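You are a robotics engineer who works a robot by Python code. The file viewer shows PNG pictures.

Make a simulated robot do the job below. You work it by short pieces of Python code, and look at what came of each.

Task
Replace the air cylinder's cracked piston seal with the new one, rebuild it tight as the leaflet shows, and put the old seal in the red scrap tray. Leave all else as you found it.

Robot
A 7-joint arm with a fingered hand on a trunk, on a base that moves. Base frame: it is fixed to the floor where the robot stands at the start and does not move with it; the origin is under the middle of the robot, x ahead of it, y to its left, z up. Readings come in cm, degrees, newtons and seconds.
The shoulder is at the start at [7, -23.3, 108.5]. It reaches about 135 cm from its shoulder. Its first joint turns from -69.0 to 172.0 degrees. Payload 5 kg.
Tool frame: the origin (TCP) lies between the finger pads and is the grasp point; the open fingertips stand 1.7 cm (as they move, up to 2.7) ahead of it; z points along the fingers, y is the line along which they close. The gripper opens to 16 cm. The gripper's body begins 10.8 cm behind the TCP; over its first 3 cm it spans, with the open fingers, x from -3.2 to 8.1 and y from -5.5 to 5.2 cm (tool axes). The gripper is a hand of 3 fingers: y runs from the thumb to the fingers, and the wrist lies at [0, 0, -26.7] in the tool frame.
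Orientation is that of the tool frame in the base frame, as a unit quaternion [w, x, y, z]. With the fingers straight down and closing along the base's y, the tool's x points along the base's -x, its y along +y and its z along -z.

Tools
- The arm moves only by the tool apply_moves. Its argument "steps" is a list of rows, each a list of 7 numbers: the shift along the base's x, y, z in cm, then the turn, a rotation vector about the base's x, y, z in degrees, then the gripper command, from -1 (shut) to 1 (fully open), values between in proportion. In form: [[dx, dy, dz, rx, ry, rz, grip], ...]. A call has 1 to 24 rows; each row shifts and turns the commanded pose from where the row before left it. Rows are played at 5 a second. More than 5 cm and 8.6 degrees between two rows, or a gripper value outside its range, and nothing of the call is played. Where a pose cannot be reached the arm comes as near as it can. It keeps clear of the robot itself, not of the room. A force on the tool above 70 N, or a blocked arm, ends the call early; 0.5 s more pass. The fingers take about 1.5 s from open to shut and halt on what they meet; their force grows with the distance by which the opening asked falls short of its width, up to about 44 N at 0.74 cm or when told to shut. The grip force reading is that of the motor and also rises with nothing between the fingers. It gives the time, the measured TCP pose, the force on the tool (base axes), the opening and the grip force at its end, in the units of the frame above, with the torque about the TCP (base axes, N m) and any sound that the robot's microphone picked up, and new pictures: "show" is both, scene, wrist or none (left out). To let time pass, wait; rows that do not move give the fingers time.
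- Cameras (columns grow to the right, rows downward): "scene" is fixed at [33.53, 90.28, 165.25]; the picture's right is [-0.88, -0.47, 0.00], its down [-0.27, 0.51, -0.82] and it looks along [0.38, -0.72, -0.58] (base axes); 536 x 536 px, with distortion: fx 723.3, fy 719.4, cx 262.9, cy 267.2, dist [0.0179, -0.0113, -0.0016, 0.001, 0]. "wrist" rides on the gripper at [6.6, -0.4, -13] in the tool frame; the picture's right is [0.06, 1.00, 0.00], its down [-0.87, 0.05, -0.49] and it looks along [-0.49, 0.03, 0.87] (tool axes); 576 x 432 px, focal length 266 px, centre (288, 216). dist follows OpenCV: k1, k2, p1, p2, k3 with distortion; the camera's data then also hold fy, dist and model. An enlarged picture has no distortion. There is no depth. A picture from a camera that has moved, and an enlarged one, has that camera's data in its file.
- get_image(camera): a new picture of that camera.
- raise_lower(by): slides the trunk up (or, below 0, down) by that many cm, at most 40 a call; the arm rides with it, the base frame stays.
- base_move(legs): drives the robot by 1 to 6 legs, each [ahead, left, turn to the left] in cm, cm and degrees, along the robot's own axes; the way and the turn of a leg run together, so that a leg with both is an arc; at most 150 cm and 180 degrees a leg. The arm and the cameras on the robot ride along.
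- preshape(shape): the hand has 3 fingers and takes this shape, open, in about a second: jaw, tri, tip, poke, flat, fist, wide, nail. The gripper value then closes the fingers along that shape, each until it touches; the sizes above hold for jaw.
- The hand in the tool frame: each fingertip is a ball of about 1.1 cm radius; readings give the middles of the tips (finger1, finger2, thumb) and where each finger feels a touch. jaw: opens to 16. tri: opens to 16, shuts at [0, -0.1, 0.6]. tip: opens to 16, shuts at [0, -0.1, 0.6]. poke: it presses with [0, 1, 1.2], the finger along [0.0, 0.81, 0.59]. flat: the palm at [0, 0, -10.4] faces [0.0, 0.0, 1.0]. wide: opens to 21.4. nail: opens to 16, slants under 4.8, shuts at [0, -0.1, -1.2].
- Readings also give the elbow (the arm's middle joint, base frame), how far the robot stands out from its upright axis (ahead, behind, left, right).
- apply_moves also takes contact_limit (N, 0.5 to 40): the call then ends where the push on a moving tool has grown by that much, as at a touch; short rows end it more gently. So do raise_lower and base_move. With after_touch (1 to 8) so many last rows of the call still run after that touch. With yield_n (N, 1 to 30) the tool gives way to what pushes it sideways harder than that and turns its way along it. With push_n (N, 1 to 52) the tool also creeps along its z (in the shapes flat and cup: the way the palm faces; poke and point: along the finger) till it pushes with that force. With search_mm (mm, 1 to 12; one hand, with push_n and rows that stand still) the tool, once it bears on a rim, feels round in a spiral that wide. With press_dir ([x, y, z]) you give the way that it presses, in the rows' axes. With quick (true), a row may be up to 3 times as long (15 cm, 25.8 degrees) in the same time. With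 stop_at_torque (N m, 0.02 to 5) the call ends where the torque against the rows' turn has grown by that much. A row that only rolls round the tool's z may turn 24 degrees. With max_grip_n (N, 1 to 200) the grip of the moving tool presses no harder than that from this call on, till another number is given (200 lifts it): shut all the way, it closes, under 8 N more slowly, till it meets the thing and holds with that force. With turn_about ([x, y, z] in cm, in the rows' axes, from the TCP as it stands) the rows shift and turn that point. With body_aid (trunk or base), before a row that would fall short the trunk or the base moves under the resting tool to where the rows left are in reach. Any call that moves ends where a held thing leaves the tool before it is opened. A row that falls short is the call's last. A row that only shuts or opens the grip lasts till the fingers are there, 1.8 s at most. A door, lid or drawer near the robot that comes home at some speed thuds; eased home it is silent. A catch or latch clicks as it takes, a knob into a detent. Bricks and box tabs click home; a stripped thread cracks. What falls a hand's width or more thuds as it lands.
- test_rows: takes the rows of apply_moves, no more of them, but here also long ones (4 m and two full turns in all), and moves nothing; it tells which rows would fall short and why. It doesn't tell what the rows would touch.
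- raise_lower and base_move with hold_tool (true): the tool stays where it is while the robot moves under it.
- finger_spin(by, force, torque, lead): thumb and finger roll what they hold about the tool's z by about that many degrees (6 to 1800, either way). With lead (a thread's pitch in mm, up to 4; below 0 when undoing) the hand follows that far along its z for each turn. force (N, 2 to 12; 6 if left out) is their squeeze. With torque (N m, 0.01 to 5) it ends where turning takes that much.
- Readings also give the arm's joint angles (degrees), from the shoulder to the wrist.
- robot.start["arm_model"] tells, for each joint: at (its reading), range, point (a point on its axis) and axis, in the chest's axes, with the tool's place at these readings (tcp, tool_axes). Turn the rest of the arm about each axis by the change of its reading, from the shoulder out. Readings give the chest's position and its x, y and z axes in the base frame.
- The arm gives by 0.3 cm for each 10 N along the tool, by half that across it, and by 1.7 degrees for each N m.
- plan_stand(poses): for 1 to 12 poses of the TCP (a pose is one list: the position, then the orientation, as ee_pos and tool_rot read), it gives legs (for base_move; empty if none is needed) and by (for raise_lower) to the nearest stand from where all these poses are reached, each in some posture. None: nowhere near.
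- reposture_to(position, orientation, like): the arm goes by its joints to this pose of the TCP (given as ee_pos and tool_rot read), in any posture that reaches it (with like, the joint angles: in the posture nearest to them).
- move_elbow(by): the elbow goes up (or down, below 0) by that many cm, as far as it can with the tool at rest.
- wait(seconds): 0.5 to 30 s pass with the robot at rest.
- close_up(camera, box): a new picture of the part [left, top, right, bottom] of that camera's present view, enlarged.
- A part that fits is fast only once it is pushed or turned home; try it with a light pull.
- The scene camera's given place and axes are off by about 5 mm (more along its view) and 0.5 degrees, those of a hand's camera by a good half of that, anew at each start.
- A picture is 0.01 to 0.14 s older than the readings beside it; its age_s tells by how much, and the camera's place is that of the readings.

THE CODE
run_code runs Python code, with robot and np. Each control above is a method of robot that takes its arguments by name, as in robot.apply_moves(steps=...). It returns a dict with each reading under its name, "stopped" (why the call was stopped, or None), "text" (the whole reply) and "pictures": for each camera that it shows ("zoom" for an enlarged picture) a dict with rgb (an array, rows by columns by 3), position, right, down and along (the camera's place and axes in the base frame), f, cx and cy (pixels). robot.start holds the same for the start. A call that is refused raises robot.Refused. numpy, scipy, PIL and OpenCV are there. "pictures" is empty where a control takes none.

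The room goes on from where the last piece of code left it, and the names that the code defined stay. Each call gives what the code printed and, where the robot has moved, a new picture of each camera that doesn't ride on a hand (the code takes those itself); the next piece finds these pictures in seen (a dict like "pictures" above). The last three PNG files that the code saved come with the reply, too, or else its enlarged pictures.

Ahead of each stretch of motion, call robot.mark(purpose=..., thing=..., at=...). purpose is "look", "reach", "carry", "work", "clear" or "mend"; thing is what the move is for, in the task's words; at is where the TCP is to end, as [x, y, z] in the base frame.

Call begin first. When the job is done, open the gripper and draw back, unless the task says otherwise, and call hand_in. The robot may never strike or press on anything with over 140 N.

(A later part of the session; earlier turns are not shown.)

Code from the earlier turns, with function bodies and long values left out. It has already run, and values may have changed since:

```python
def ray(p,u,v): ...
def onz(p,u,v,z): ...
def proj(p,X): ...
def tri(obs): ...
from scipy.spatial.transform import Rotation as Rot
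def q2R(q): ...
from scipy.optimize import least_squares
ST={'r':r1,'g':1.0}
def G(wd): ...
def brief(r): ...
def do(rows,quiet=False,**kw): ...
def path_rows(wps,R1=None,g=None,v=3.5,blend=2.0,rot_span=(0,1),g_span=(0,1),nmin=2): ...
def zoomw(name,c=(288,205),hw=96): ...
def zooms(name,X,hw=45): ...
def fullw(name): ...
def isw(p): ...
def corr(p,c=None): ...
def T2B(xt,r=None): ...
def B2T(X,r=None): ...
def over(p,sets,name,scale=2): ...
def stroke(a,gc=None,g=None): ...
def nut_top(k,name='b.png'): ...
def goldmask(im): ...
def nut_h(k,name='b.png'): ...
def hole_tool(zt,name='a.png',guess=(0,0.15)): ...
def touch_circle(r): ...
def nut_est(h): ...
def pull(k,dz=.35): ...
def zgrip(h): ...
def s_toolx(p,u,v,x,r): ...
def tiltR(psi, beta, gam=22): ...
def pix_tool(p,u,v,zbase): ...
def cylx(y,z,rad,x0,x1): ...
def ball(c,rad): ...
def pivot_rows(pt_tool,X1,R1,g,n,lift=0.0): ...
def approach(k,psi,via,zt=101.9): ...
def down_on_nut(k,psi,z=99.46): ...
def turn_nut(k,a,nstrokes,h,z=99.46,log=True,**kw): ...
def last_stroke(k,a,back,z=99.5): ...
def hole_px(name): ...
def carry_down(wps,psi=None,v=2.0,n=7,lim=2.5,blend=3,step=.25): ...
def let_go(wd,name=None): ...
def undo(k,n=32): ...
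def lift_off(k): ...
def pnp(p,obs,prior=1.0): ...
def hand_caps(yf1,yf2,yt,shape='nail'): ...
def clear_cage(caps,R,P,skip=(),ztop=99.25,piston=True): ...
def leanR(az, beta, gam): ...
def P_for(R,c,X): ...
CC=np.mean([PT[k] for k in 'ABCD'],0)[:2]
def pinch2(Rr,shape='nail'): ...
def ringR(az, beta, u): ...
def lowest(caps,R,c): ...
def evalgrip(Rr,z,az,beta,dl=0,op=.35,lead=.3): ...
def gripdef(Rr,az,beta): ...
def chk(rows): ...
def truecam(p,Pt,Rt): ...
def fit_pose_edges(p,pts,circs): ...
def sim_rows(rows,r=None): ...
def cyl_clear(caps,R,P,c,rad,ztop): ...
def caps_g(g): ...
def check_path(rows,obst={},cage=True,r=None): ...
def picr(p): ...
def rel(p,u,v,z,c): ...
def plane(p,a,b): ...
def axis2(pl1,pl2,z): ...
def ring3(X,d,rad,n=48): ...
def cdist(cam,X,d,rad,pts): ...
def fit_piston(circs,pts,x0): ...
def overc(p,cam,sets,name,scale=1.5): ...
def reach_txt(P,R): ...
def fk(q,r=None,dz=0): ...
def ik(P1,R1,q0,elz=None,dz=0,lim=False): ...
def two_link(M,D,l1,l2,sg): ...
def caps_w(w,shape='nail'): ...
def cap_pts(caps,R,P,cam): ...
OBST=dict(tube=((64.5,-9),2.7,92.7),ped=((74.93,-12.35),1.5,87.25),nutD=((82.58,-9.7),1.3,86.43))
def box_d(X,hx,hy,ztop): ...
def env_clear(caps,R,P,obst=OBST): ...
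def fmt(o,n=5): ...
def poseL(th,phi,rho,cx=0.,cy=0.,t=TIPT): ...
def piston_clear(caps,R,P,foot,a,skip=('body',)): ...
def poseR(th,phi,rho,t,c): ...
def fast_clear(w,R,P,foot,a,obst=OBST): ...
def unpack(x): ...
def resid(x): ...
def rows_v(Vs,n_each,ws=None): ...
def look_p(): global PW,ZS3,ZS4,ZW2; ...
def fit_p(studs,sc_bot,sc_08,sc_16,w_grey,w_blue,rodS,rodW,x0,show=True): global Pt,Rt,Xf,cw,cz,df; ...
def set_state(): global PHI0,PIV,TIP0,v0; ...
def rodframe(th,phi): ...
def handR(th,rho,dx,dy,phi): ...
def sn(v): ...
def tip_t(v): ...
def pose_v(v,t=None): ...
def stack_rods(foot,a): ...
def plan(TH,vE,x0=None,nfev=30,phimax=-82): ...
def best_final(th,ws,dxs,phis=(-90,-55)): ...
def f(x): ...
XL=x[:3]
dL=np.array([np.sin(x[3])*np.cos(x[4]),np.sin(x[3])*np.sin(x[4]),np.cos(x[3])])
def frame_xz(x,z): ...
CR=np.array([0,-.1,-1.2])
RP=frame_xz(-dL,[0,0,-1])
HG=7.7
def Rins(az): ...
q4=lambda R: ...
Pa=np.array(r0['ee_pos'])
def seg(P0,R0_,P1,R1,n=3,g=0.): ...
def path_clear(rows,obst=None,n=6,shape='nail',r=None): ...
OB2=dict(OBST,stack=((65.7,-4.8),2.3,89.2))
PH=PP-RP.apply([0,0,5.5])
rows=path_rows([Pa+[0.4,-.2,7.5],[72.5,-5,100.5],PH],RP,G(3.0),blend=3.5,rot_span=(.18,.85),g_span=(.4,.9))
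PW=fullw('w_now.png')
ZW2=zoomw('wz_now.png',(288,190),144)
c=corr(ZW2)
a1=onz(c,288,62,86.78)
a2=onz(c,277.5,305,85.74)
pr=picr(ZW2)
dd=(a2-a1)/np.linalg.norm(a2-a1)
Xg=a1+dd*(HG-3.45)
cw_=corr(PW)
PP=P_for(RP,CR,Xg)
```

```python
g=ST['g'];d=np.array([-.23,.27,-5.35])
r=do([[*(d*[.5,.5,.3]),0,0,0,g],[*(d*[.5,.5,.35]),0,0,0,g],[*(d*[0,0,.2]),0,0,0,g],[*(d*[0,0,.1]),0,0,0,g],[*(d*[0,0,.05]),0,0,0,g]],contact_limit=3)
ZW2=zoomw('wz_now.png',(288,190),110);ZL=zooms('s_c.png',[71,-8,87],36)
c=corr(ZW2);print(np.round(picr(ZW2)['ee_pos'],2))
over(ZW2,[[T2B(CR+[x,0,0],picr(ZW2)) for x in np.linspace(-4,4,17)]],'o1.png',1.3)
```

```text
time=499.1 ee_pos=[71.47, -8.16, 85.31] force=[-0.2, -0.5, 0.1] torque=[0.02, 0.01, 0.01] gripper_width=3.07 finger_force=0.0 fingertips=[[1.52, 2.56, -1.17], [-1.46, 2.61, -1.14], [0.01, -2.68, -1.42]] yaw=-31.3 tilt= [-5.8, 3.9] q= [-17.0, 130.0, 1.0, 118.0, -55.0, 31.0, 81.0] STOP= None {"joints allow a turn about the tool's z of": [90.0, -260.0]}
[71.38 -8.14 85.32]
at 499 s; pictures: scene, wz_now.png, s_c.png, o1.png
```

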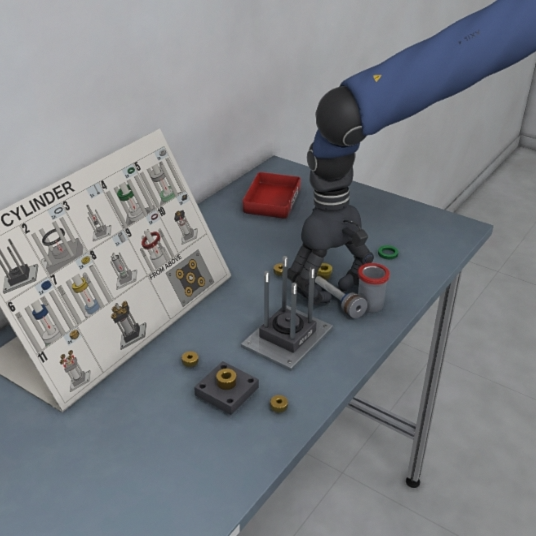

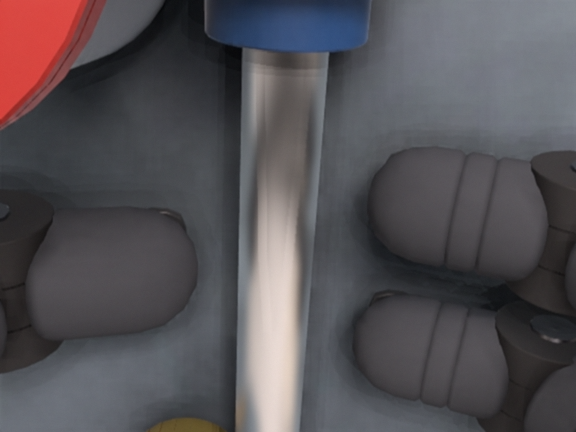

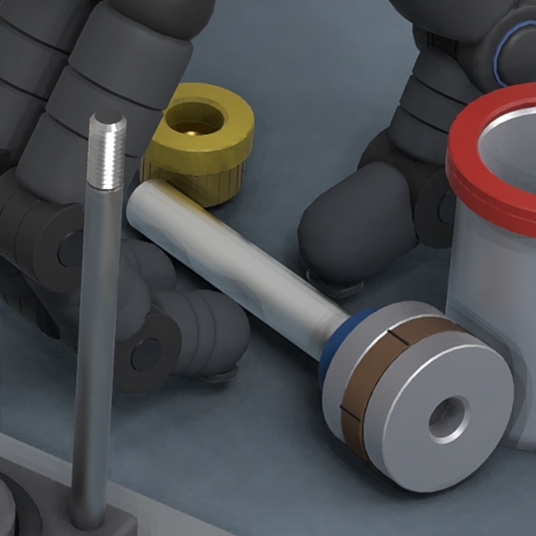

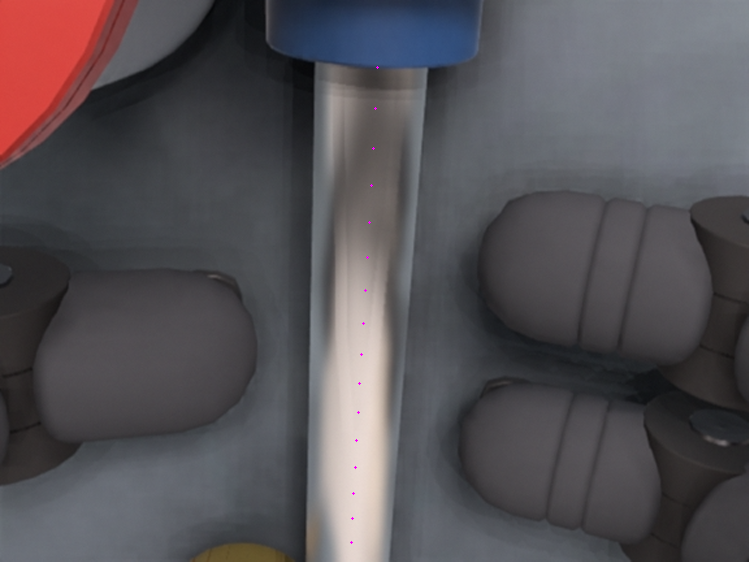

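```python
r=do([[0,0,-.14,0,0,0,g],[0,0,-.12,0,0,0,g]],contact_limit=3)
r=do([[0,0,0,0,0,0,-1]]*2,max_grip_n=16)
ZW2=zoomw('wz_now.png',(288,190),110);ZL=zooms('s_c.png',[71,-8,87],36)
```

```text
time=500.4 ee_pos=[71.41, -7.97, 85.15] force=[1.6, 1.1, 0.8] torque=[0.01, -0.06, -0.02] gripper_width=3.07 finger_force=0.1 fingertips=[[1.52, 2.56, -1.17], [-1.46, 2.61, -1.14], [0.01, -2.68, -1.42]] yaw=-31.1 tilt= [-5.7, 3.7] q= [-17.0, 130.0, 1.0, 118.0, -55.0, 31.0, 81.0] STOP= stopped in row 2: the force on the tool changed by as much as was asked; the commanded pose now lies on the row's line, as far along as the tool got {'touch': [None, [-2.12, 1.95, -0.06], None], "joints allow a turn about the tool's z of": [90.0, -260.0], 'stopped in row 2': "the force on the tool changed by as much as was asked; the commanded pose now lies on the row's line, as far along as the tool got"}
time=502.1 ee_pos=[71.4, -7.98, 85.1] force=[-0.2, 0.8, 0.4] torque=[-0.02, -0.04, 0.02] gripper_width=0.95 finger_force=16.2 fingertips=[[1.48, 1.45, -1.15], [-1.49, 1.46, -1.19], [-0.03, -1.71, -1.43]] yaw=-31.1 tilt= [-5.7, 3.7] q= [-17.0, 130.0, 1.0, 118.0, -55.0, 31.0, 81.0] STOP= None {'mean force': [0.22, 0.09, 0.62], 'touch': [[1.48, 0.54, -1.19], [-1.6, 0.67, -1.08], [-0.01, -0.87, -1.32]], "joints allow a turn about the tool's z of": [90.0, -260.0]}
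at 502 s; pictures: scene, wz_now.png, s_c.png
```

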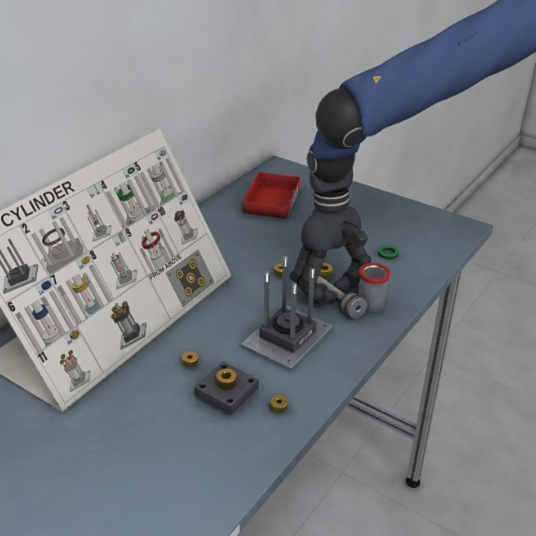

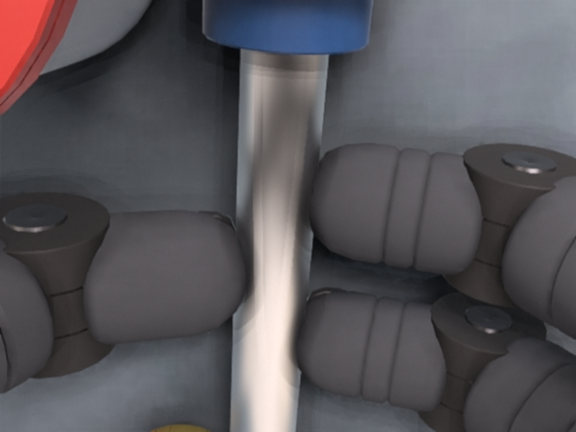

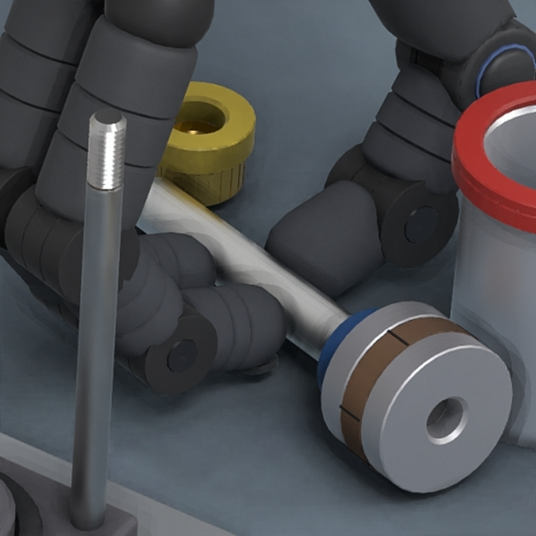

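```python
yv=RP.apply([0,1,0]);yv[2]=0
robot.mark(purpose='mend',thing='piston back onto its pin',at=[73.4,7.35,96.5])
r=do([[*(yv*.25+[0,0,.15]),0,0,0,-1],[*(yv*.45+[0,0,.35]),0,0,0,-1],[*(yv*.35+[0,0,.7]),0,0,0,-1],[*(yv*.15+[0,0,1.0]),0,0,0,-1],[0,0,.8,0,0,0,-1]])
ZW2=zoomw('wz_now.png',(288,150),144);ZL=zooms('s_c.png',[70,-6,89],50)
```

```text
time=503.6 ee_pos=[72.1, -6.98, 88.22] force=[0.4, 0.1, -1.4] torque=[-0.04, -0.04, -0.01] gripper_width=0.31 finger_force=15.6 fingertips=[[1.48, 1.25, -1.21], [-1.49, 0.98, -1.33], [-0.02, -1.52, -1.32]] yaw=-31.4 tilt= [-5.6, 3.6] q= [-16.0, 132.0, 3.0, 118.0, -56.0, 33.0, 82.0] STOP= None {'touch': [[2.09, 0.45, -0.15], [-1.22, 0.27, -0.88], [0.52, -0.75, -0.32]], "joints allow a turn about the tool's z of": [90.0, -260.0]}
at 504 s; pictures: scene, wz_now.png, s_c.png
```

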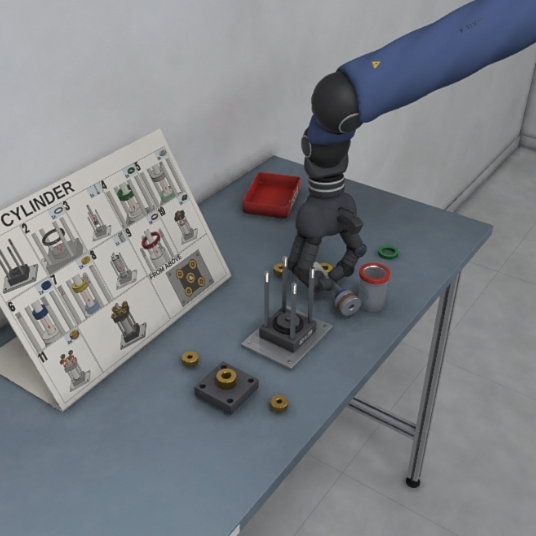

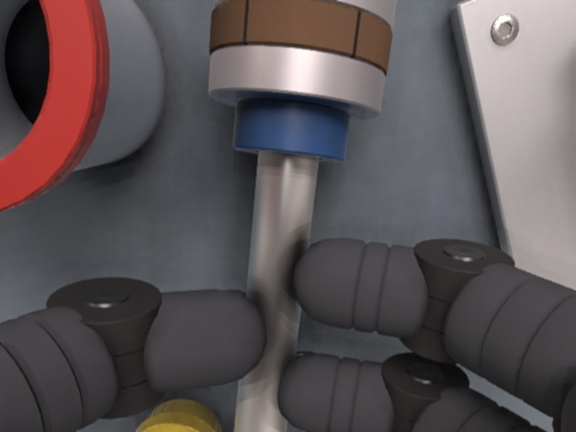

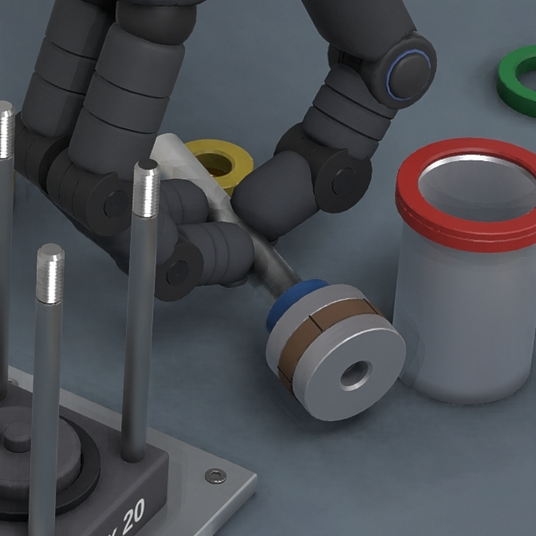

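```python
r=do([[0,0,-z,0,0,0,-1] for z in(.5,.6,.5,.3,.2)],contact_limit=3)
ZW2=zoomw('wz_now.png',(288,150),144);ZL=zooms('s_c.png',[70,-6,89],50)
```

```text
time=505.0 ee_pos=[72.01, -7.08, 86.13] force=[0.5, 0.2, -0.5] torque=[0.04, 0.04, -0.03] gripper_width=0.23 finger_force=15.3 fingertips=[[1.48, 1.25, -1.21], [-1.54, 0.94, -1.19], [-0.02, -1.52, -1.32]] yaw=-31.3 tilt= [-5.8, 3.9] q= [-18.0, 131.0, 3.0, 118.0, -55.0, 32.0, 82.0] STOP= None {'touch': [[2.0, 0.41, -0.41], [-1.31, 0.43, -0.82], [0.12, -0.77, -0.59]], "joints allow a turn about the tool's z of": [90.0, -260.0]}
at 505 s; pictures: scene, wz_now.png, s_c.png
```

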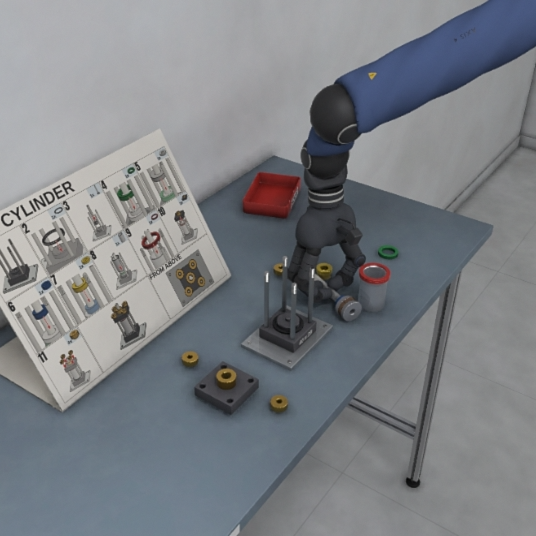

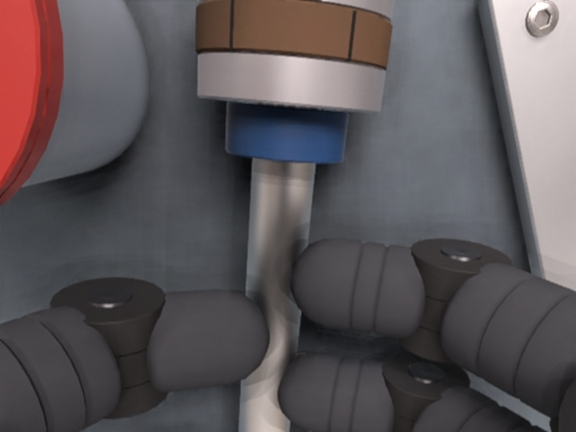

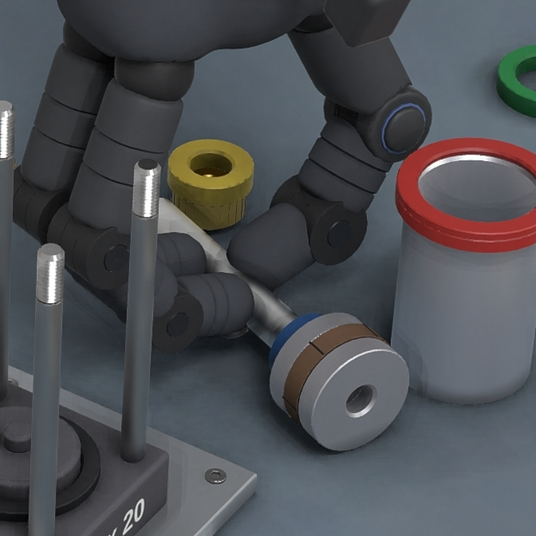

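```python
pr=picr(ZW2);c=corr(ZW2)
# upper edge of the blue ring's end face
Xb=onz(c,286,162,86.78+1.29);print('blue end in tool',B2T(Xb,pr),'rod',B2T(onz(c,283,175,86.7),pr),B2T(onz(c,265,425,85.9),pr))
print(fmt(env_clear(caps_w(3.0),RP,np.array(pr['ee_pos'])+RP.apply([1.5,0,1.0]),dict(OBST,tube=((63.95,-8.7),2.75,92.7)))))
```

```text
blue end in tool [ 4.21273458 -0.18799409 -1.62121861] rod [ 3.68844413 -0.21542663 -0.30563113] [-3.34994027 -0.37360729 -0.36927217]
table:f2n=-0.05 tube:tK=0.34 plate:f1m=0.91 D:f1p=1.95 block:f1m=2.39
at 505 s; pictures: none, as the robot has not moved
```

```python
g=G(2.6);xv=RP.apply([1,0,0]);xv[2]=0;xv/=np.linalg.norm(xv)
r=do([[0,0,-.15,0,0,0,G(1.4)],[0,0,-.1,0,0,0,g],[*(xv*.6-yv*.05+[0,0,-.1]),0,0,0,g],[*(xv*.6-yv*.05+[0,0,-.2]),0,0,0,g],[*(xv*.3+[0,0,-.2]),0,0,0,g],[0,0,-.12,0,0,0,g]],contact_limit=4)
ZW2=zoomw('wz_now.png',(288,170),110);ZL=zooms('s_c.png',[70,-6,88],40)
pr=picr(ZW2);print(np.round(pr['ee_pos'],2))
over(ZW2,[[T2B(CR+[x,0,0],pr) for x in np.linspace(-4,4,17)]],'o1.png',1.3)
```

```text
time=506.7 ee_pos=[70.65, -6.38, 85.1] force=[0.1, 0.9, 1.0] torque=[-0.01, -0.01, -0.03] gripper_width=2.4 finger_force=0.0 fingertips=[[1.54, 2.3, -1.2], [-1.5, 2.32, -1.17], [-0.05, -2.57, -1.34]] yaw=-31.3 tilt= [-5.8, 3.9] q= [-17.0, 130.0, 3.0, 120.0, -55.0, 30.0, 84.0] STOP= None {'touch': [None, [-2.07, 1.69, -0.19], None], "joints allow a turn about the tool's z of": [90.0, -260.0]}
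[70.68 -6.32 85.09]
at 507 s; pictures: scene, wz_now.png, s_c.png, o1.png
```

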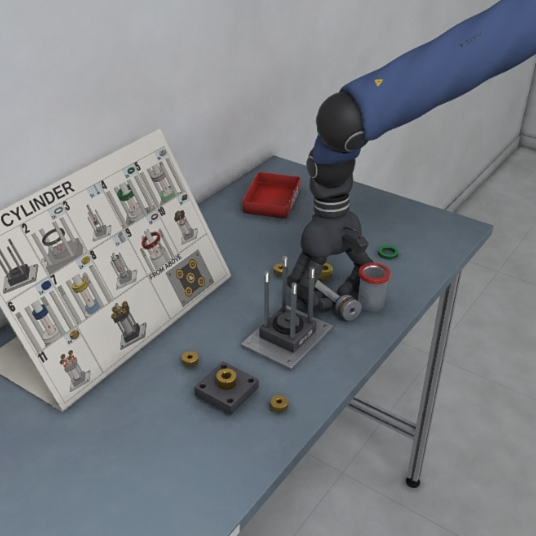

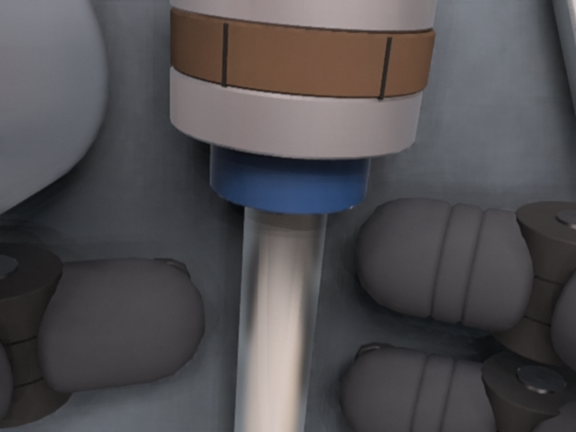

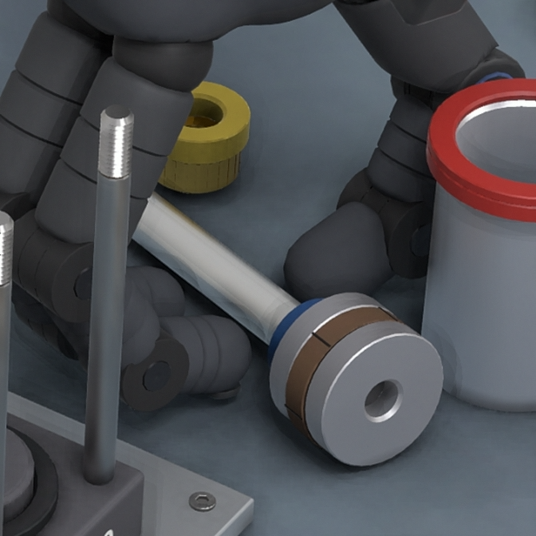

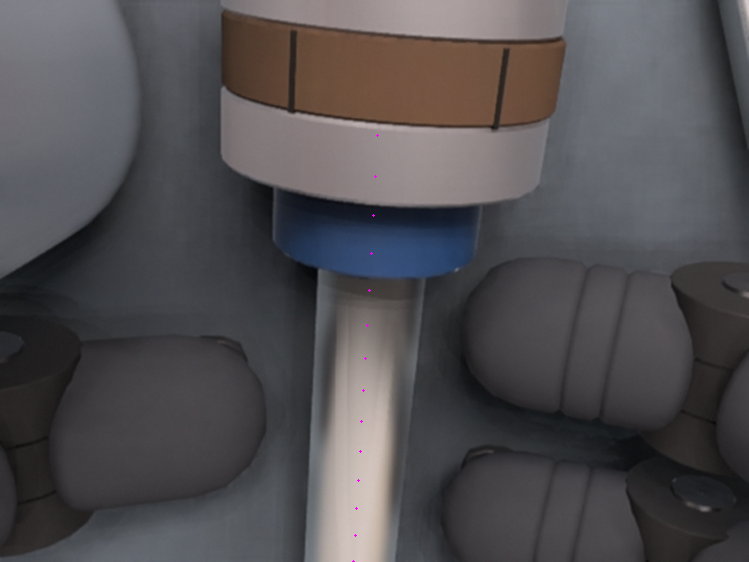

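```python
r=do([[0,0,0,0,0,0,-1]]*2,max_grip_n=30)
Zg=zoomw('wz_a.png',(288,170),110)
if r['gripper_width']>.45:
    r=do([[*(yv*.1-xv*.1+[0,0,.25]),0,0,0,-1],[*(yv*.15-xv*.2+[0,0,.5]),0,0,0,-1],[*(yv*.1-xv*.2+[0,0,.5]),0,0,0,-1]])
ZW2=zoomw('wz_now.png',(288,170),110);ZL=zooms('s_c.png',[70,-6,88],40)
```

```text
time=508.0 ee_pos=[70.64, -6.41, 85.07] force=[-0.2, -0.1, 0.0] torque=[-0.03, -0.03, 0.0] gripper_width=0.99 finger_force=30.0 fingertips=[[1.53, 1.43, -1.11], [-1.5, 1.33, -1.21], [-0.01, -1.75, -1.28]] yaw=-31.3 tilt= [-5.8, 3.9] q= [-17.0, 130.0, 3.0, 120.0, -55.0, 30.0, 84.0] STOP= None {'mean force': [-0.13, 0.34, 0.83], 'touch': [[1.59, 0.56, -1.21], [-1.51, 0.46, -1.17], [0.03, -0.86, -1.32]], "joints allow a turn about the tool's z of": [90.0, -260.0]}
time=509.0 ee_pos=[71.29, -6.5, 86.43] force=[-0.1, -0.3, -2.3] torque=[-0.03, -0.04, -0.03] gripper_width=0.79 finger_force=29.7 fingertips=[[1.53, 1.43, -1.11], [-1.56, 1.24, -1.19], [-0.02, -1.69, -1.34]] yaw=-31.4 tilt= [-5.7, 3.7] q= [-17.0, 131.0, 3.0, 119.0, -56.0, 32.0, 83.0] STOP= None {'touch': [[1.51, 0.58, -1.23], [-1.44, 0.51, -1.37], [0.01, -0.79, -1.35]], "joints allow a turn about the tool's z of": [90.0, -260.0]}
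at 509 s; pictures: scene, wz_a.png, wz_now.png, s_c.png
```

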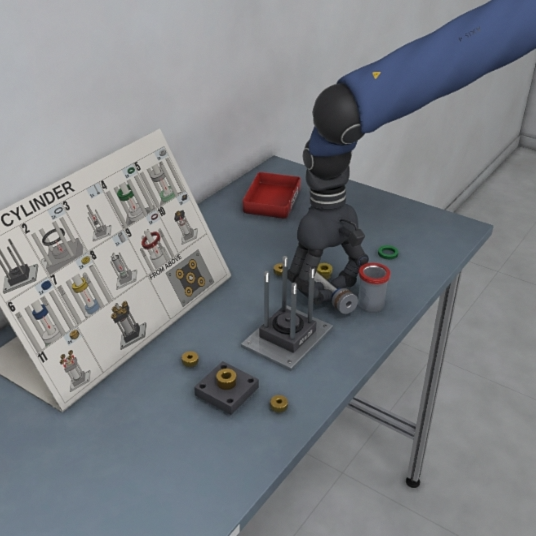

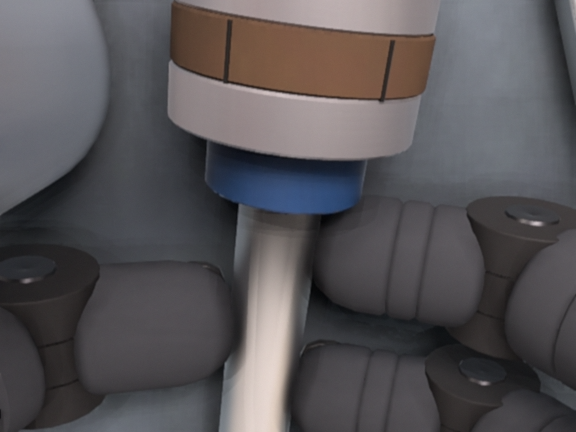

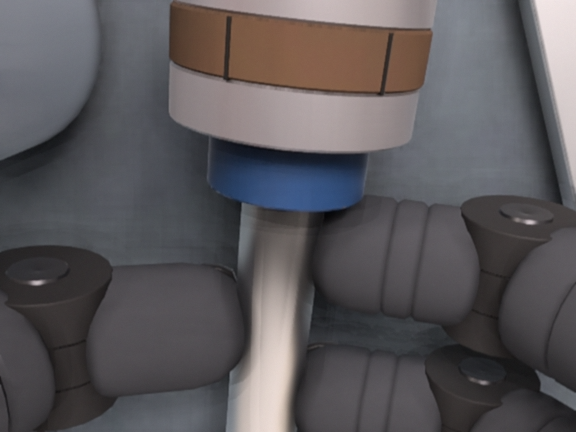

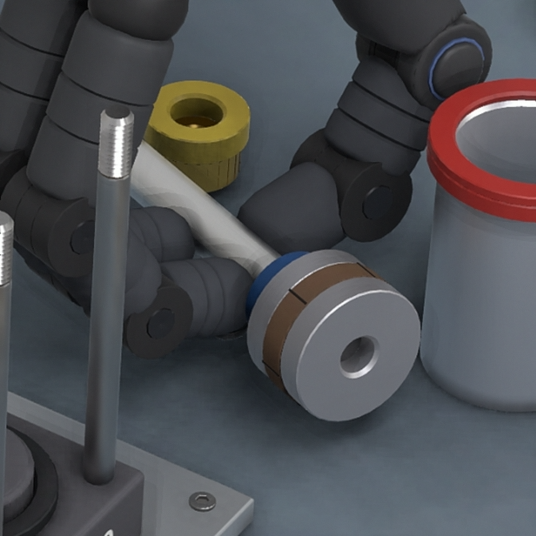

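```python
HG=6.2;OBST['tube']=((63.95,-8.7),2.75,92.7)
PCAPS=[(CR+[HG-.9,0,0],CR+[HG-1.5,0,0],2.15,'STACK'),(CR+[HG-2.4,0,0],CR+[HG-12.0,0,0],.75,'ROD')]
for az in(82.5,85,87):
    RI=Rins(az);PI_=P_for(RI,CR,[*CC,88.8+HG]);print(az,PI_.round(2),fmt(env_clear(caps_w(.9),RI,PI_),6),'|',fmt(env_clear(caps_w(2.4),RI,PI_),4))
RI=Rins(85);PI_=P_for(RI,CR,[*CC,88.8+HG])
p0=np.array(ST['r']['ee_pos'])
rows=path_rows([p0+[1.8,-.2,5],[74,-5.5,100],[73.6,-2,107.5],[PI_[0],PI_[1],107]],RI,-1,v=2.4,blend=4,rot_span=(.08,.72))
worst={}
for P,R,g in sim_rows(rows):
    for k,x in env_clear(caps_w(.9)+PCAPS,R,P).items():
        if x[0]<worst.get(k,(9,))[0]: worst[k]=x
print(len(rows),fmt(worst,7),chk(rows));print(np.round(rows,1))
```

```text
82.5 [73.39  7.36 95.  ] tube:body=0.50 D:td=0.64 A:f1m=0.69 table:cam=1.37 C:td=1.38 B:f1d=1.39 | tube:body=0.50 D:td=0.84 A:f1d=1.00 C:td=1.21
85 [73.34  7.36 95.  ] A:f1m=0.54 D:td=0.79 tube:body=0.85 C:td=1.30 table:cam=1.37 B:f1d=1.45 | A:f1d=0.85 tube:body=0.85 D:td=0.98 C:td=1.11
87 [73.3   7.36 95.  ] A:f1m=0.41 D:td=0.89 tube:body=1.16 C:td=1.23 table:cam=1.37 B:f1d=1.51 | A:f1d=0.72 C:td=1.03 D:td=1.09 tube:body=1.16
34 tube:STACK=0.04 ped:ROD=0.77 D:STACK=1.11 table:STACK=1.13 A:STACK=1.61 B:STACK=2.04 C:STACK=2.05 True
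[[ 0.1 -0.   0.4  0.  -0.   0.  -1. ]
 [ 0.2 -0.   0.5  0.  -0.   0.  -1. ]
 [ 0.2 -0.   0.5  0.  -0.   0.  -1. ]
 [ 0.2 -0.   0.6  0.  -0.   0.  -1. ]
 [ 0.2 -0.   0.7  1.1 -2.2  1.8 -1. ]
 [ 0.2 -0.   0.8  2.  -4.   3.4 -1. ]
 [ 0.2  0.   0.8  2.2 -4.4  3.7 -1. ]
 [ 0.2  0.   0.9  2.3 -4.6  3.9 -1. ]
 [ 0.2  0.1  0.9  2.5 -4.9  4.1 -1. ]
 [ 0.2  0.1  1.   2.6 -5.1  4.3 -1. ]
 [ 0.1  0.1  1.   2.7 -5.3  4.5 -1. ]
 [ 0.1  0.1  1.1  2.8 -5.5  4.6 -1. ]
 [ 0.1  0.2  1.1  2.8 -5.6  4.7 -1. ]
 [ 0.1  0.2  1.1  2.9 -5.7  4.8 -1. ]
 [ 0.1  0.3  1.1  2.9 -5.8  4.9 -1. ]
 [ 0.   0.3  1.1  3.  -5.9  5.  -1. ]
 [ 0.   0.4  1.1  3.  -5.9  5.  -1. ]
 [-0.   0.4  1.1  3.  -5.9  5.  -1. ]
 [-0.   0.5  1.1  3.  -5.9  5.  -1. ]
 [-0.1  0.5  1.   2.9 -5.8  4.9 -1. ]
 [-0.1  0.6  0.9  2.9 -5.7  4.8 -1. ]
 [-0.1  0.8  0.8  2.8 -5.6  4.7 -1. ]
 [-0.1  0.9  0.6  2.5 -5.1  4.3 -1. ]
 [-0.   1.   0.4  0.  -0.   0.  -1. ]
 [-0.   1.   0.2  0.  -0.   0.  -1. ]
 [-0.   1.   0.   0.  -0.   0.  -1. ]
 [-0.   0.9 -0.   0.  -0.   0.  -1. ]
 [-0.   0.9 -0.   0.  -0.   0.  -1. ]
 [-0.   0.8 -0.   0.  -0.   0.  -1. ]
 [-0.   0.7 -0.   0.  -0.   0.  -1. ]
 [-0.   0.7 -0.   0.  -0.   0.  -1. ]
 [-0.   0.6 -0.   0.  -0.   0.  -1. ]
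 [-0.   0.5 -0.   0.  -0.   0.  -1. ]
 [-0.   0.4 -0.   0.  -0.   0.  -1. ]]
at 509 s; pictures: scene
```

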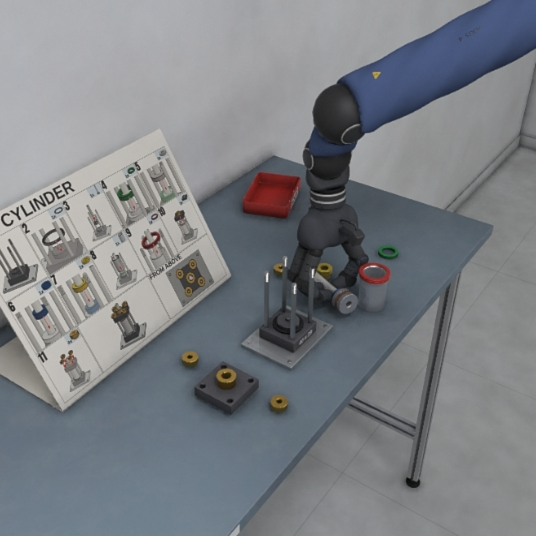

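```python
def path_clear2(rows,extra,w=None,obst=None):
    worst={}
    for P,R,g in sim_rows(rows):
        for k,x in env_clear(caps_w(w if w is not None else (g+1)*8)+extra,R,P,obst or OBST).items():
            if x[0]<worst.get(k,(9,))[0]: worst[k]=x
    return worst
rows=path_rows([p0+[2.2,.5,3.5],[77,-5,98],[75.5,-3,107],[PI_[0],PI_[1],106.8]],RI,-1,v=2.6,blend=4,rot_span=(.08,.7))
worst=path_clear2(rows,PCAPS,.9);print(len(rows),fmt(worst,7))
if min(v[0] for v in worst.values())>.55 and chk(rows):
    r=do(rows[:24])
    if not r['stopped'] and len(rows)>24: r=do(rows[24:])
    PW=fullw('w_now.png');ZL=zooms('s_c.png',[*CC,103],70)
```

```text
35 D:STACK=0.58 tube:STACK=0.75 ped:ROD=0.80 table:STACK=1.12 A:STACK=1.66 B:STACK=1.92 C:STACK=1.93
time=514.4 ee_pos=[75.18, -0.54, 106.58] force=[0.3, 0.6, -2.2] torque=[0.04, 0.0, 0.04] gripper_width=0.77 finger_force=29.9 fingertips=[[1.44, 1.3, -1.21], [-1.56, 1.24, -1.19], [-0.02, -1.69, -1.34]] yaw=84.7 tilt= [5.3, 57.1] q= [49.0, 99.0, -59.0, 109.0, 16.0, 65.0, 6.0] STOP= None {'touch': [[1.43, 0.63, -1.2], [-1.49, 0.51, -1.28], [-0.08, -0.9, -1.4]], "joints allow a turn about the tool's z of": [170.0, -190.0]}
time=516.9 ee_pos=[73.4, 7.56, 106.75] force=[-0.4, -1.2, -2.3] torque=[0.03, 0.01, -0.01] gripper_width=0.77 finger_force=30.1 fingertips=[[1.44, 1.3, -1.21], [-1.56, 1.24, -1.19], [-0.02, -1.69, -1.34]] yaw=85.0 tilt= [5.0, 57.1] q= [48.0, 98.0, -56.0, 118.0, 11.0, 56.0, 2.0] STOP= None {'touch': [[1.49, 0.54, -1.21], [-1.53, 0.51, -1.29], [0.02, -0.91, -1.47]], "joints allow a turn about the tool's z of": [170.0, -180.0]}
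at 517 s; pictures: scene, w_now.png, s_c.png
```

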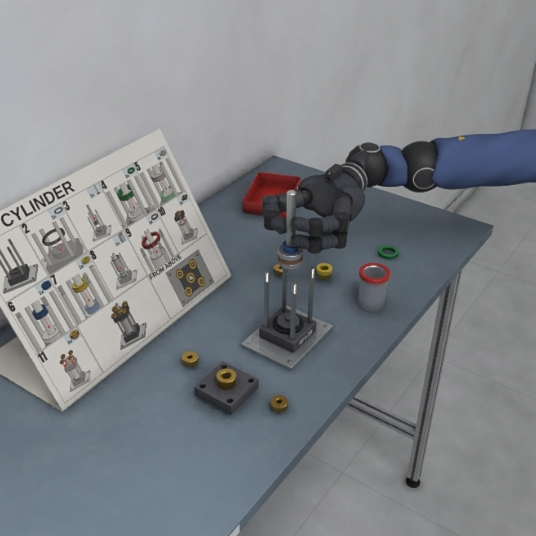

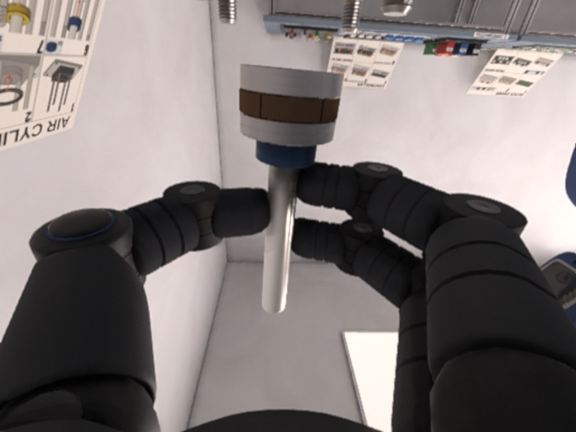

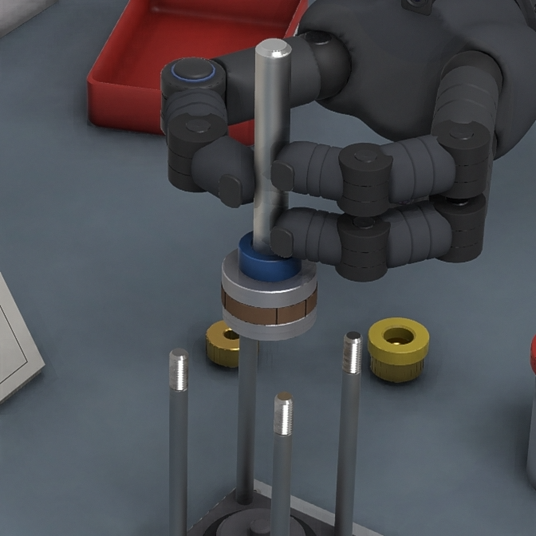

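```python
ZW2=zoomw('wz_now.png',(289,112),80);ZS4=zooms('s_d.png',[*CC,102],22);ZS3=zooms('s_e.png',[*CC,112.5],22)
```

```text
at 517 s; pictures: wz_now.png, s_d.png, s_e.png
```

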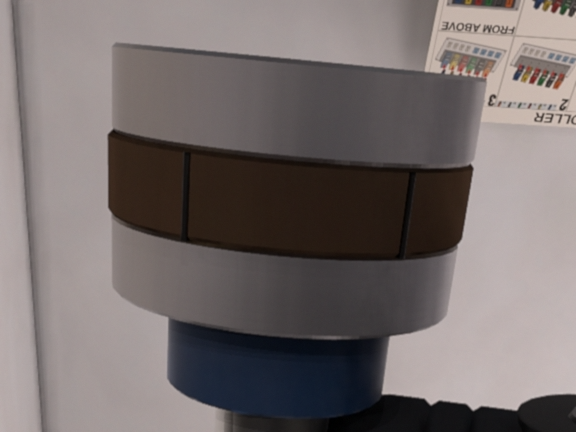

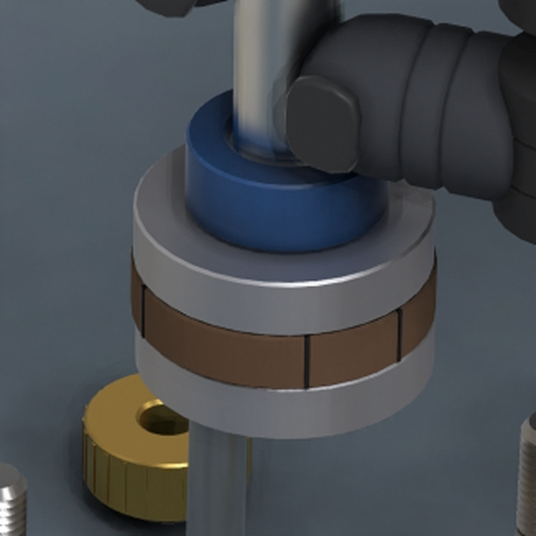

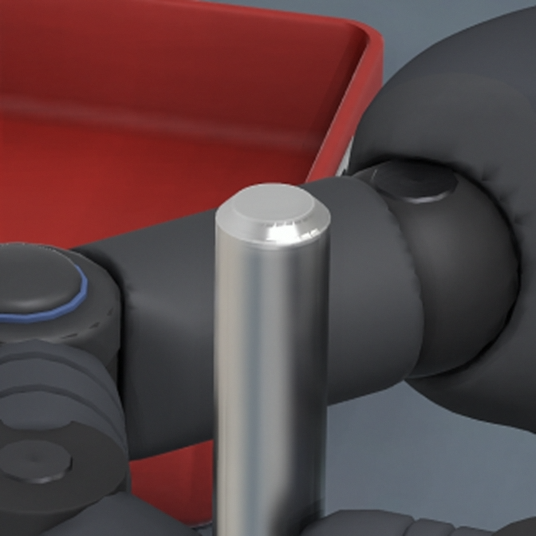

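```python
c4=corr(ZS4);c3=corr(ZS3);cz=corr(ZW2);cw=corr(PW)
def f(x):
    X=x[:3];d=np.array([x[3],x[4],1.]);d/=np.linalg.norm(d);o=x[5:8];L=x[8]
    res=[cdist(c4,X+d*.04,d,1.92,[(136,360),(160,401),(220,431),(285,438),(350,428),(405,400),(433,355)]),cdist(c4,X+d*2.37,d,1.925,[(134,205),(160,255),(220,281),(290,287),(370,272),(420,239),(436,203)]),
      proj(c3,X+d*L)[0]-[273,204],cdist(cz,X+o+d*2.37,d,1.925,[(112,283),(170,316),(260,335),(360,337),(420,329),(447,312)]),cdist(cz,X+o+d*.04,d,1.92,[(113,46),(488,81),(300,61)]),
      (proj(cw,X+o+d*12.3)[0]-[274,305])*2,o/.06,[(L-12.45)/.1]]
    return np.concatenate(res)
s=least_squares(f,[*CC,100.5,0,0,0,0,0,12.45],x_scale=[.1,.1,.1,.01,.01,.1,.1,.1,.1],jac='3-point');print(s.x.round(3),s.fun.round(1))
Xf=s.x[:3];df=np.array([s.x[3],s.x[4],1.]);df/=np.linalg.norm(df);print('lean',np.degrees(df[:2]))
pr=picr(ZW2);ptf=B2T(Xf+s.x[5:8],pr);print(ptf,np.round(pr['ee_pos'],2))
```

```text
[ 7.32930e+01  6.05600e+00  1.00443e+02  2.10000e-02 -1.50000e-02
  3.00000e-03 -6.50000e-02  9.60000e-02  1.25630e+01] [ 1.7  0.6  0.7  0.8  2.1  2.8  2.9  0.4  4.4  3.1  0.9  0.6  1.6  1.5
 -2.1  0.1  0.4  1.5  1.6  0.5  1.5  2.2  0.4  2.4  1.2  0.5 -1.9  0.
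 -1.1  1.6  1.1]
lean [ 1.21102135 -0.85760639]
[ 6.13181656 -0.10014756 -1.38951508] [ 73.32   7.36 106.68]
at 517 s; pictures: none, as the robot has not moved
```

```python
Rc=Rot.align_vectors([[0,0,1.]],[df])[0];R1=Rc*q2R(ST['r']['tool_rot'])
X1=T2B(ptf)+np.array([CC[0],CC[1],90.1])-Xf
P1=X1-R1.apply(ptf);p0=np.array(ST['r']['ee_pos'])
rows=path_rows([[P1[0],P1[1],104.5],P1],R1,-1,v=1.8,rot_span=(0,.3));print(fmt(path_clear2(rows,[],.9),6))
r=do(rows,contact_limit=4)
ZS4=zooms('s_d.png',[*CC,90.5],22);PW=fullw('w_now.png');ZW2=zoomw('wz_now.png',(289,80),96)
```

```text
A:f1m=0.77 C:td=0.94 B:f2d=1.04 D:tm=1.10 tube:body=1.94 table:cam=2.90
time=521.5 ee_pos=[73.35, 7.69, 96.5] force=[-0.3, -0.1, -1.9] torque=[0.01, 0.02, 0.01] gripper_width=0.78 finger_force=30.3 fingertips=[[1.52, 1.31, -1.24], [-1.56, 1.24, -1.19], [-0.02, -1.69, -1.34]] yaw=84.8 tilt= [5.2, 57.1] q= [42.0, 96.0, -60.0, 116.0, 11.0, 56.0, -9.0] STOP= None {'touch': [[1.52, 0.45, -1.26], [-1.51, 0.54, -1.35], [0.02, -0.89, -1.39]], "joints allow a turn about the tool's z of": [180.0, -160.0]}
at 522 s; pictures: scene, s_d.png, w_now.png, wz_now.png
```

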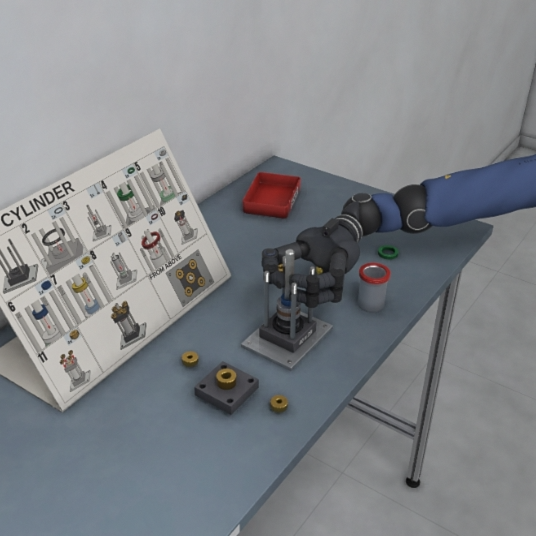

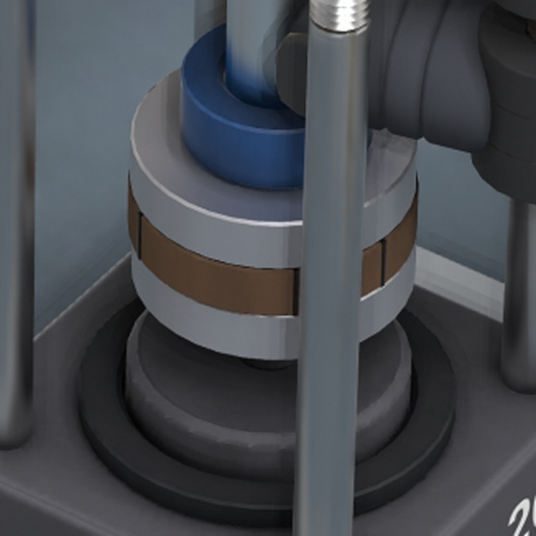

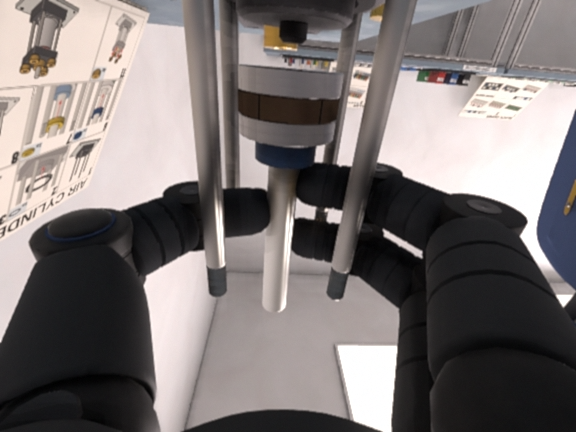

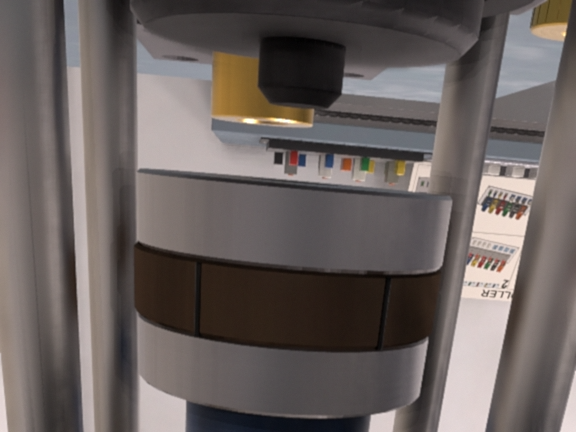

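```python
c4=corr(ZS4);cz=corr(ZW2)
def solve_xy(obs):
    # each: camera, pixel, height; only the sideways direction is used
    A=[];b=[]
    for cam,u,v in obs:
        o,d=ray(cam,u,v);n=np.array([-d[1],d[0]]);n/=np.linalg.norm(n);A.append(n);b.append(n@o[:2])
    return np.linalg.solve(A,b)
pin=solve_xy([(cz,300,103),(c4,268.5,385)]);ft=solve_xy([(cz,295,184),(c4,273.5,272)]);print(pin,ft,pin-ft)
def f(x):
    X=x;d=np.array([0,0,1.])
    return np.concatenate([cdist(c4,X+d*.04,d,1.92,[(133,285),(160,328),(220,353),(290,358),(365,340),(405,305)]),cdist(c4,X+d*2.37,d,1.925,[(131,142),(160,192),(220,217),(290,223),(370,204),(417,145)]),cdist(cz,X+d*.04,d,1.92,[(140,171),(451,198),(295,183)])])
s=least_squares(f,[*CC,90.1],jac='3-point');print(s.x.round(2),s.fun.round(1))
print(proj(cz,[*CC,89.4]),proj(c4,[*CC,88.7]))
```

```text
[73.43971657  5.85635073] [73.4284587   5.82911634] [0.01125787 0.02723439]
[73.31  6.23 90.24] [ 2.8  2.6  0.7  0.5  3.1  4.8  0.9  3.4  0.8  0.2  2.1  2.4 11.2  3.
  1.5]
[[310.65388434  97.98302716]] [[266.34567556 354.9547855 ]]
at 522 s; pictures: none, as the robot has not moved
```

```python
r=do([[0,0,-z,0,0,0,-1] for z in(.3,.3,.25,.2,.15,.15,.1,.1,.1)],contact_limit=3)
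ZS4=zooms('s_d.png',[*CC,90.5],22);ZW2=zoomw('wz_now.png',(289,80),96)
```

```text
time=523.6 ee_pos=[73.36, 7.7, 95.07] force=[-0.4, 0.5, -1.0] torque=[0.02, 0.0, 0.04] gripper_width=0.8 finger_force=30.1 fingertips=[[1.52, 1.31, -1.24], [-1.56, 1.24, -1.19], [-0.02, -1.69, -1.34]] yaw=84.8 tilt= [5.2, 57.1] q= [41.0, 96.0, -61.0, 116.0, 11.0, 56.0, -10.0] STOP= stopped in row 8: the force on the tool changed by as much as was asked; the commanded pose now lies on the row's line, as far along as the tool got {'touch': [[1.52, 0.51, -1.26], [-1.46, 0.44, -1.4], [0.06, -0.91, -1.49]], "joints allow a turn about the tool's z of": [180.0, -160.0], 'stopped in row 8': "the force on the tool changed by as much as was asked; the commanded pose now lies on the row's line, as far along as the tool got"}
at 524 s; pictures: scene, s_d.png, wz_now.png
```

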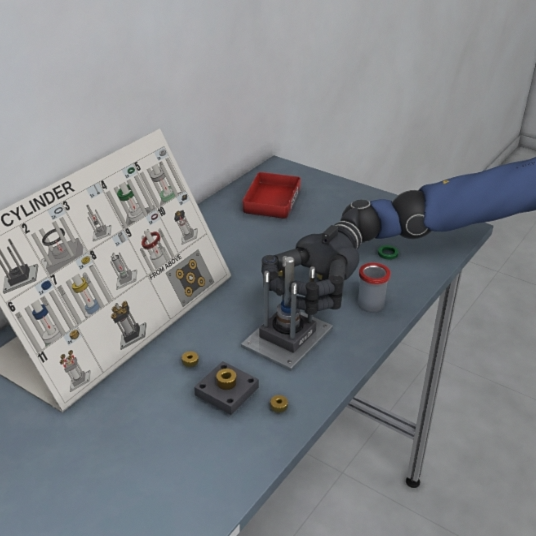

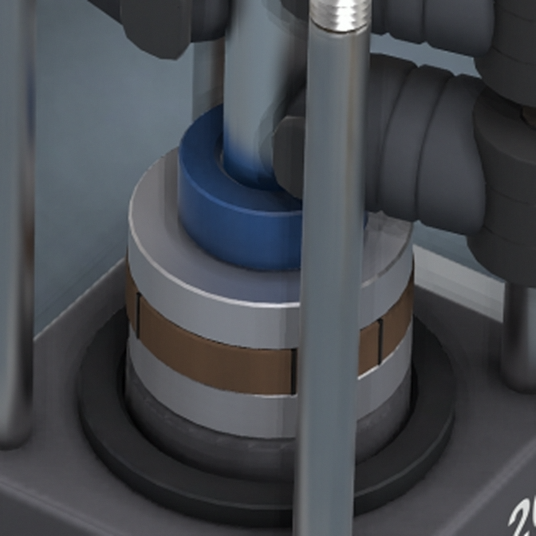

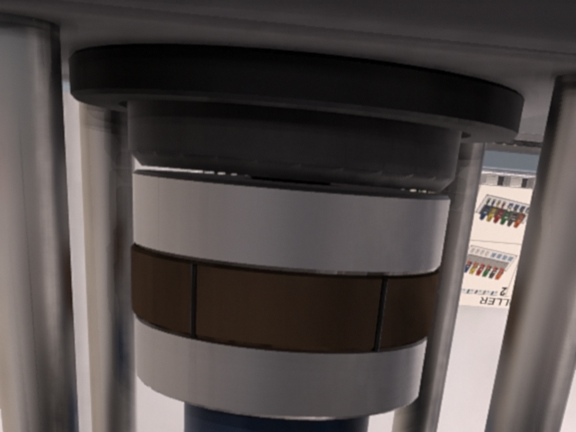

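```python
r=let_go(2.6);brief(r)
ZW2=zoomw('wz_now.png',(289,80),96);SEATED=dict(zw=ZW2);ZS4=zooms('s_d.png',[*CC,95],55)
res=[]
for az in range(-120,-95,2):
    for beta in range(52,80,2):
        o,R,c,(a,b,u)=evalgrip(1.3,92.1,az,beta,op=.4,lead=.3)
        res.append((min(o.values()),az,beta,sorted([(round(float(v),2),k) for k,v in o.items()])[:4]))
res.sort(key=lambda x:-x[0])
for x in res[:6]: print(x[1:])
```

```text
time=524.9 ee_pos=[73.4, 7.68, 95.02] force=[0.2, 0.4, -0.8] torque=[0.03, 0.01, 0.0] gripper_width=2.63 finger_force=0.0 fingertips=[[1.51, 2.39, -1.16], [-1.48, 2.36, -1.26], [-0.03, -2.5, -1.31]] yaw=84.8 tilt= [5.2, 57.1] q= [41.0, 96.0, -61.0, 116.0, 11.0, 56.0, -10.0] STOP= None {'mean force': [0.03, -0.22, -0.27], "joints allow a turn about the tool's z of": [180.0, -160.0]}
(-102, 58, [(0.01, 'f1d-C'), (0.04, 'f1p-D'), (0.06, 'f1d-rod'), (0.43, 'f1K-C')])
(-104, 58, [(-0.0, 'f1p-D'), (0.06, 'f1d-rod'), (0.07, 'f1d-C'), (0.55, 'f1K-C')])
(-100, 60, [(-0.01, 'f1d-rod'), (0.04, 'f1d-C'), (0.17, 'f1p-D'), (0.44, 'f1K-C')])
(-110, 60, [(-0.01, 'f1d-rod'), (0.08, 'f1p-D'), (0.16, 'f1m-D'), (0.31, 'f1d-C')])
(-112, 60, [(-0.01, 'f1d-rod'), (0.04, 'f1m-D'), (0.06, 'f1p-D'), (0.26, 'f2d-D')])
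(-102, 60, [(-0.01, 'f1d-rod'), (0.1, 'f1d-C'), (0.13, 'f1p-D'), (0.56, 'f1K-C')])
at 525 s; pictures: scene, wz_now.png, s_d.png
```

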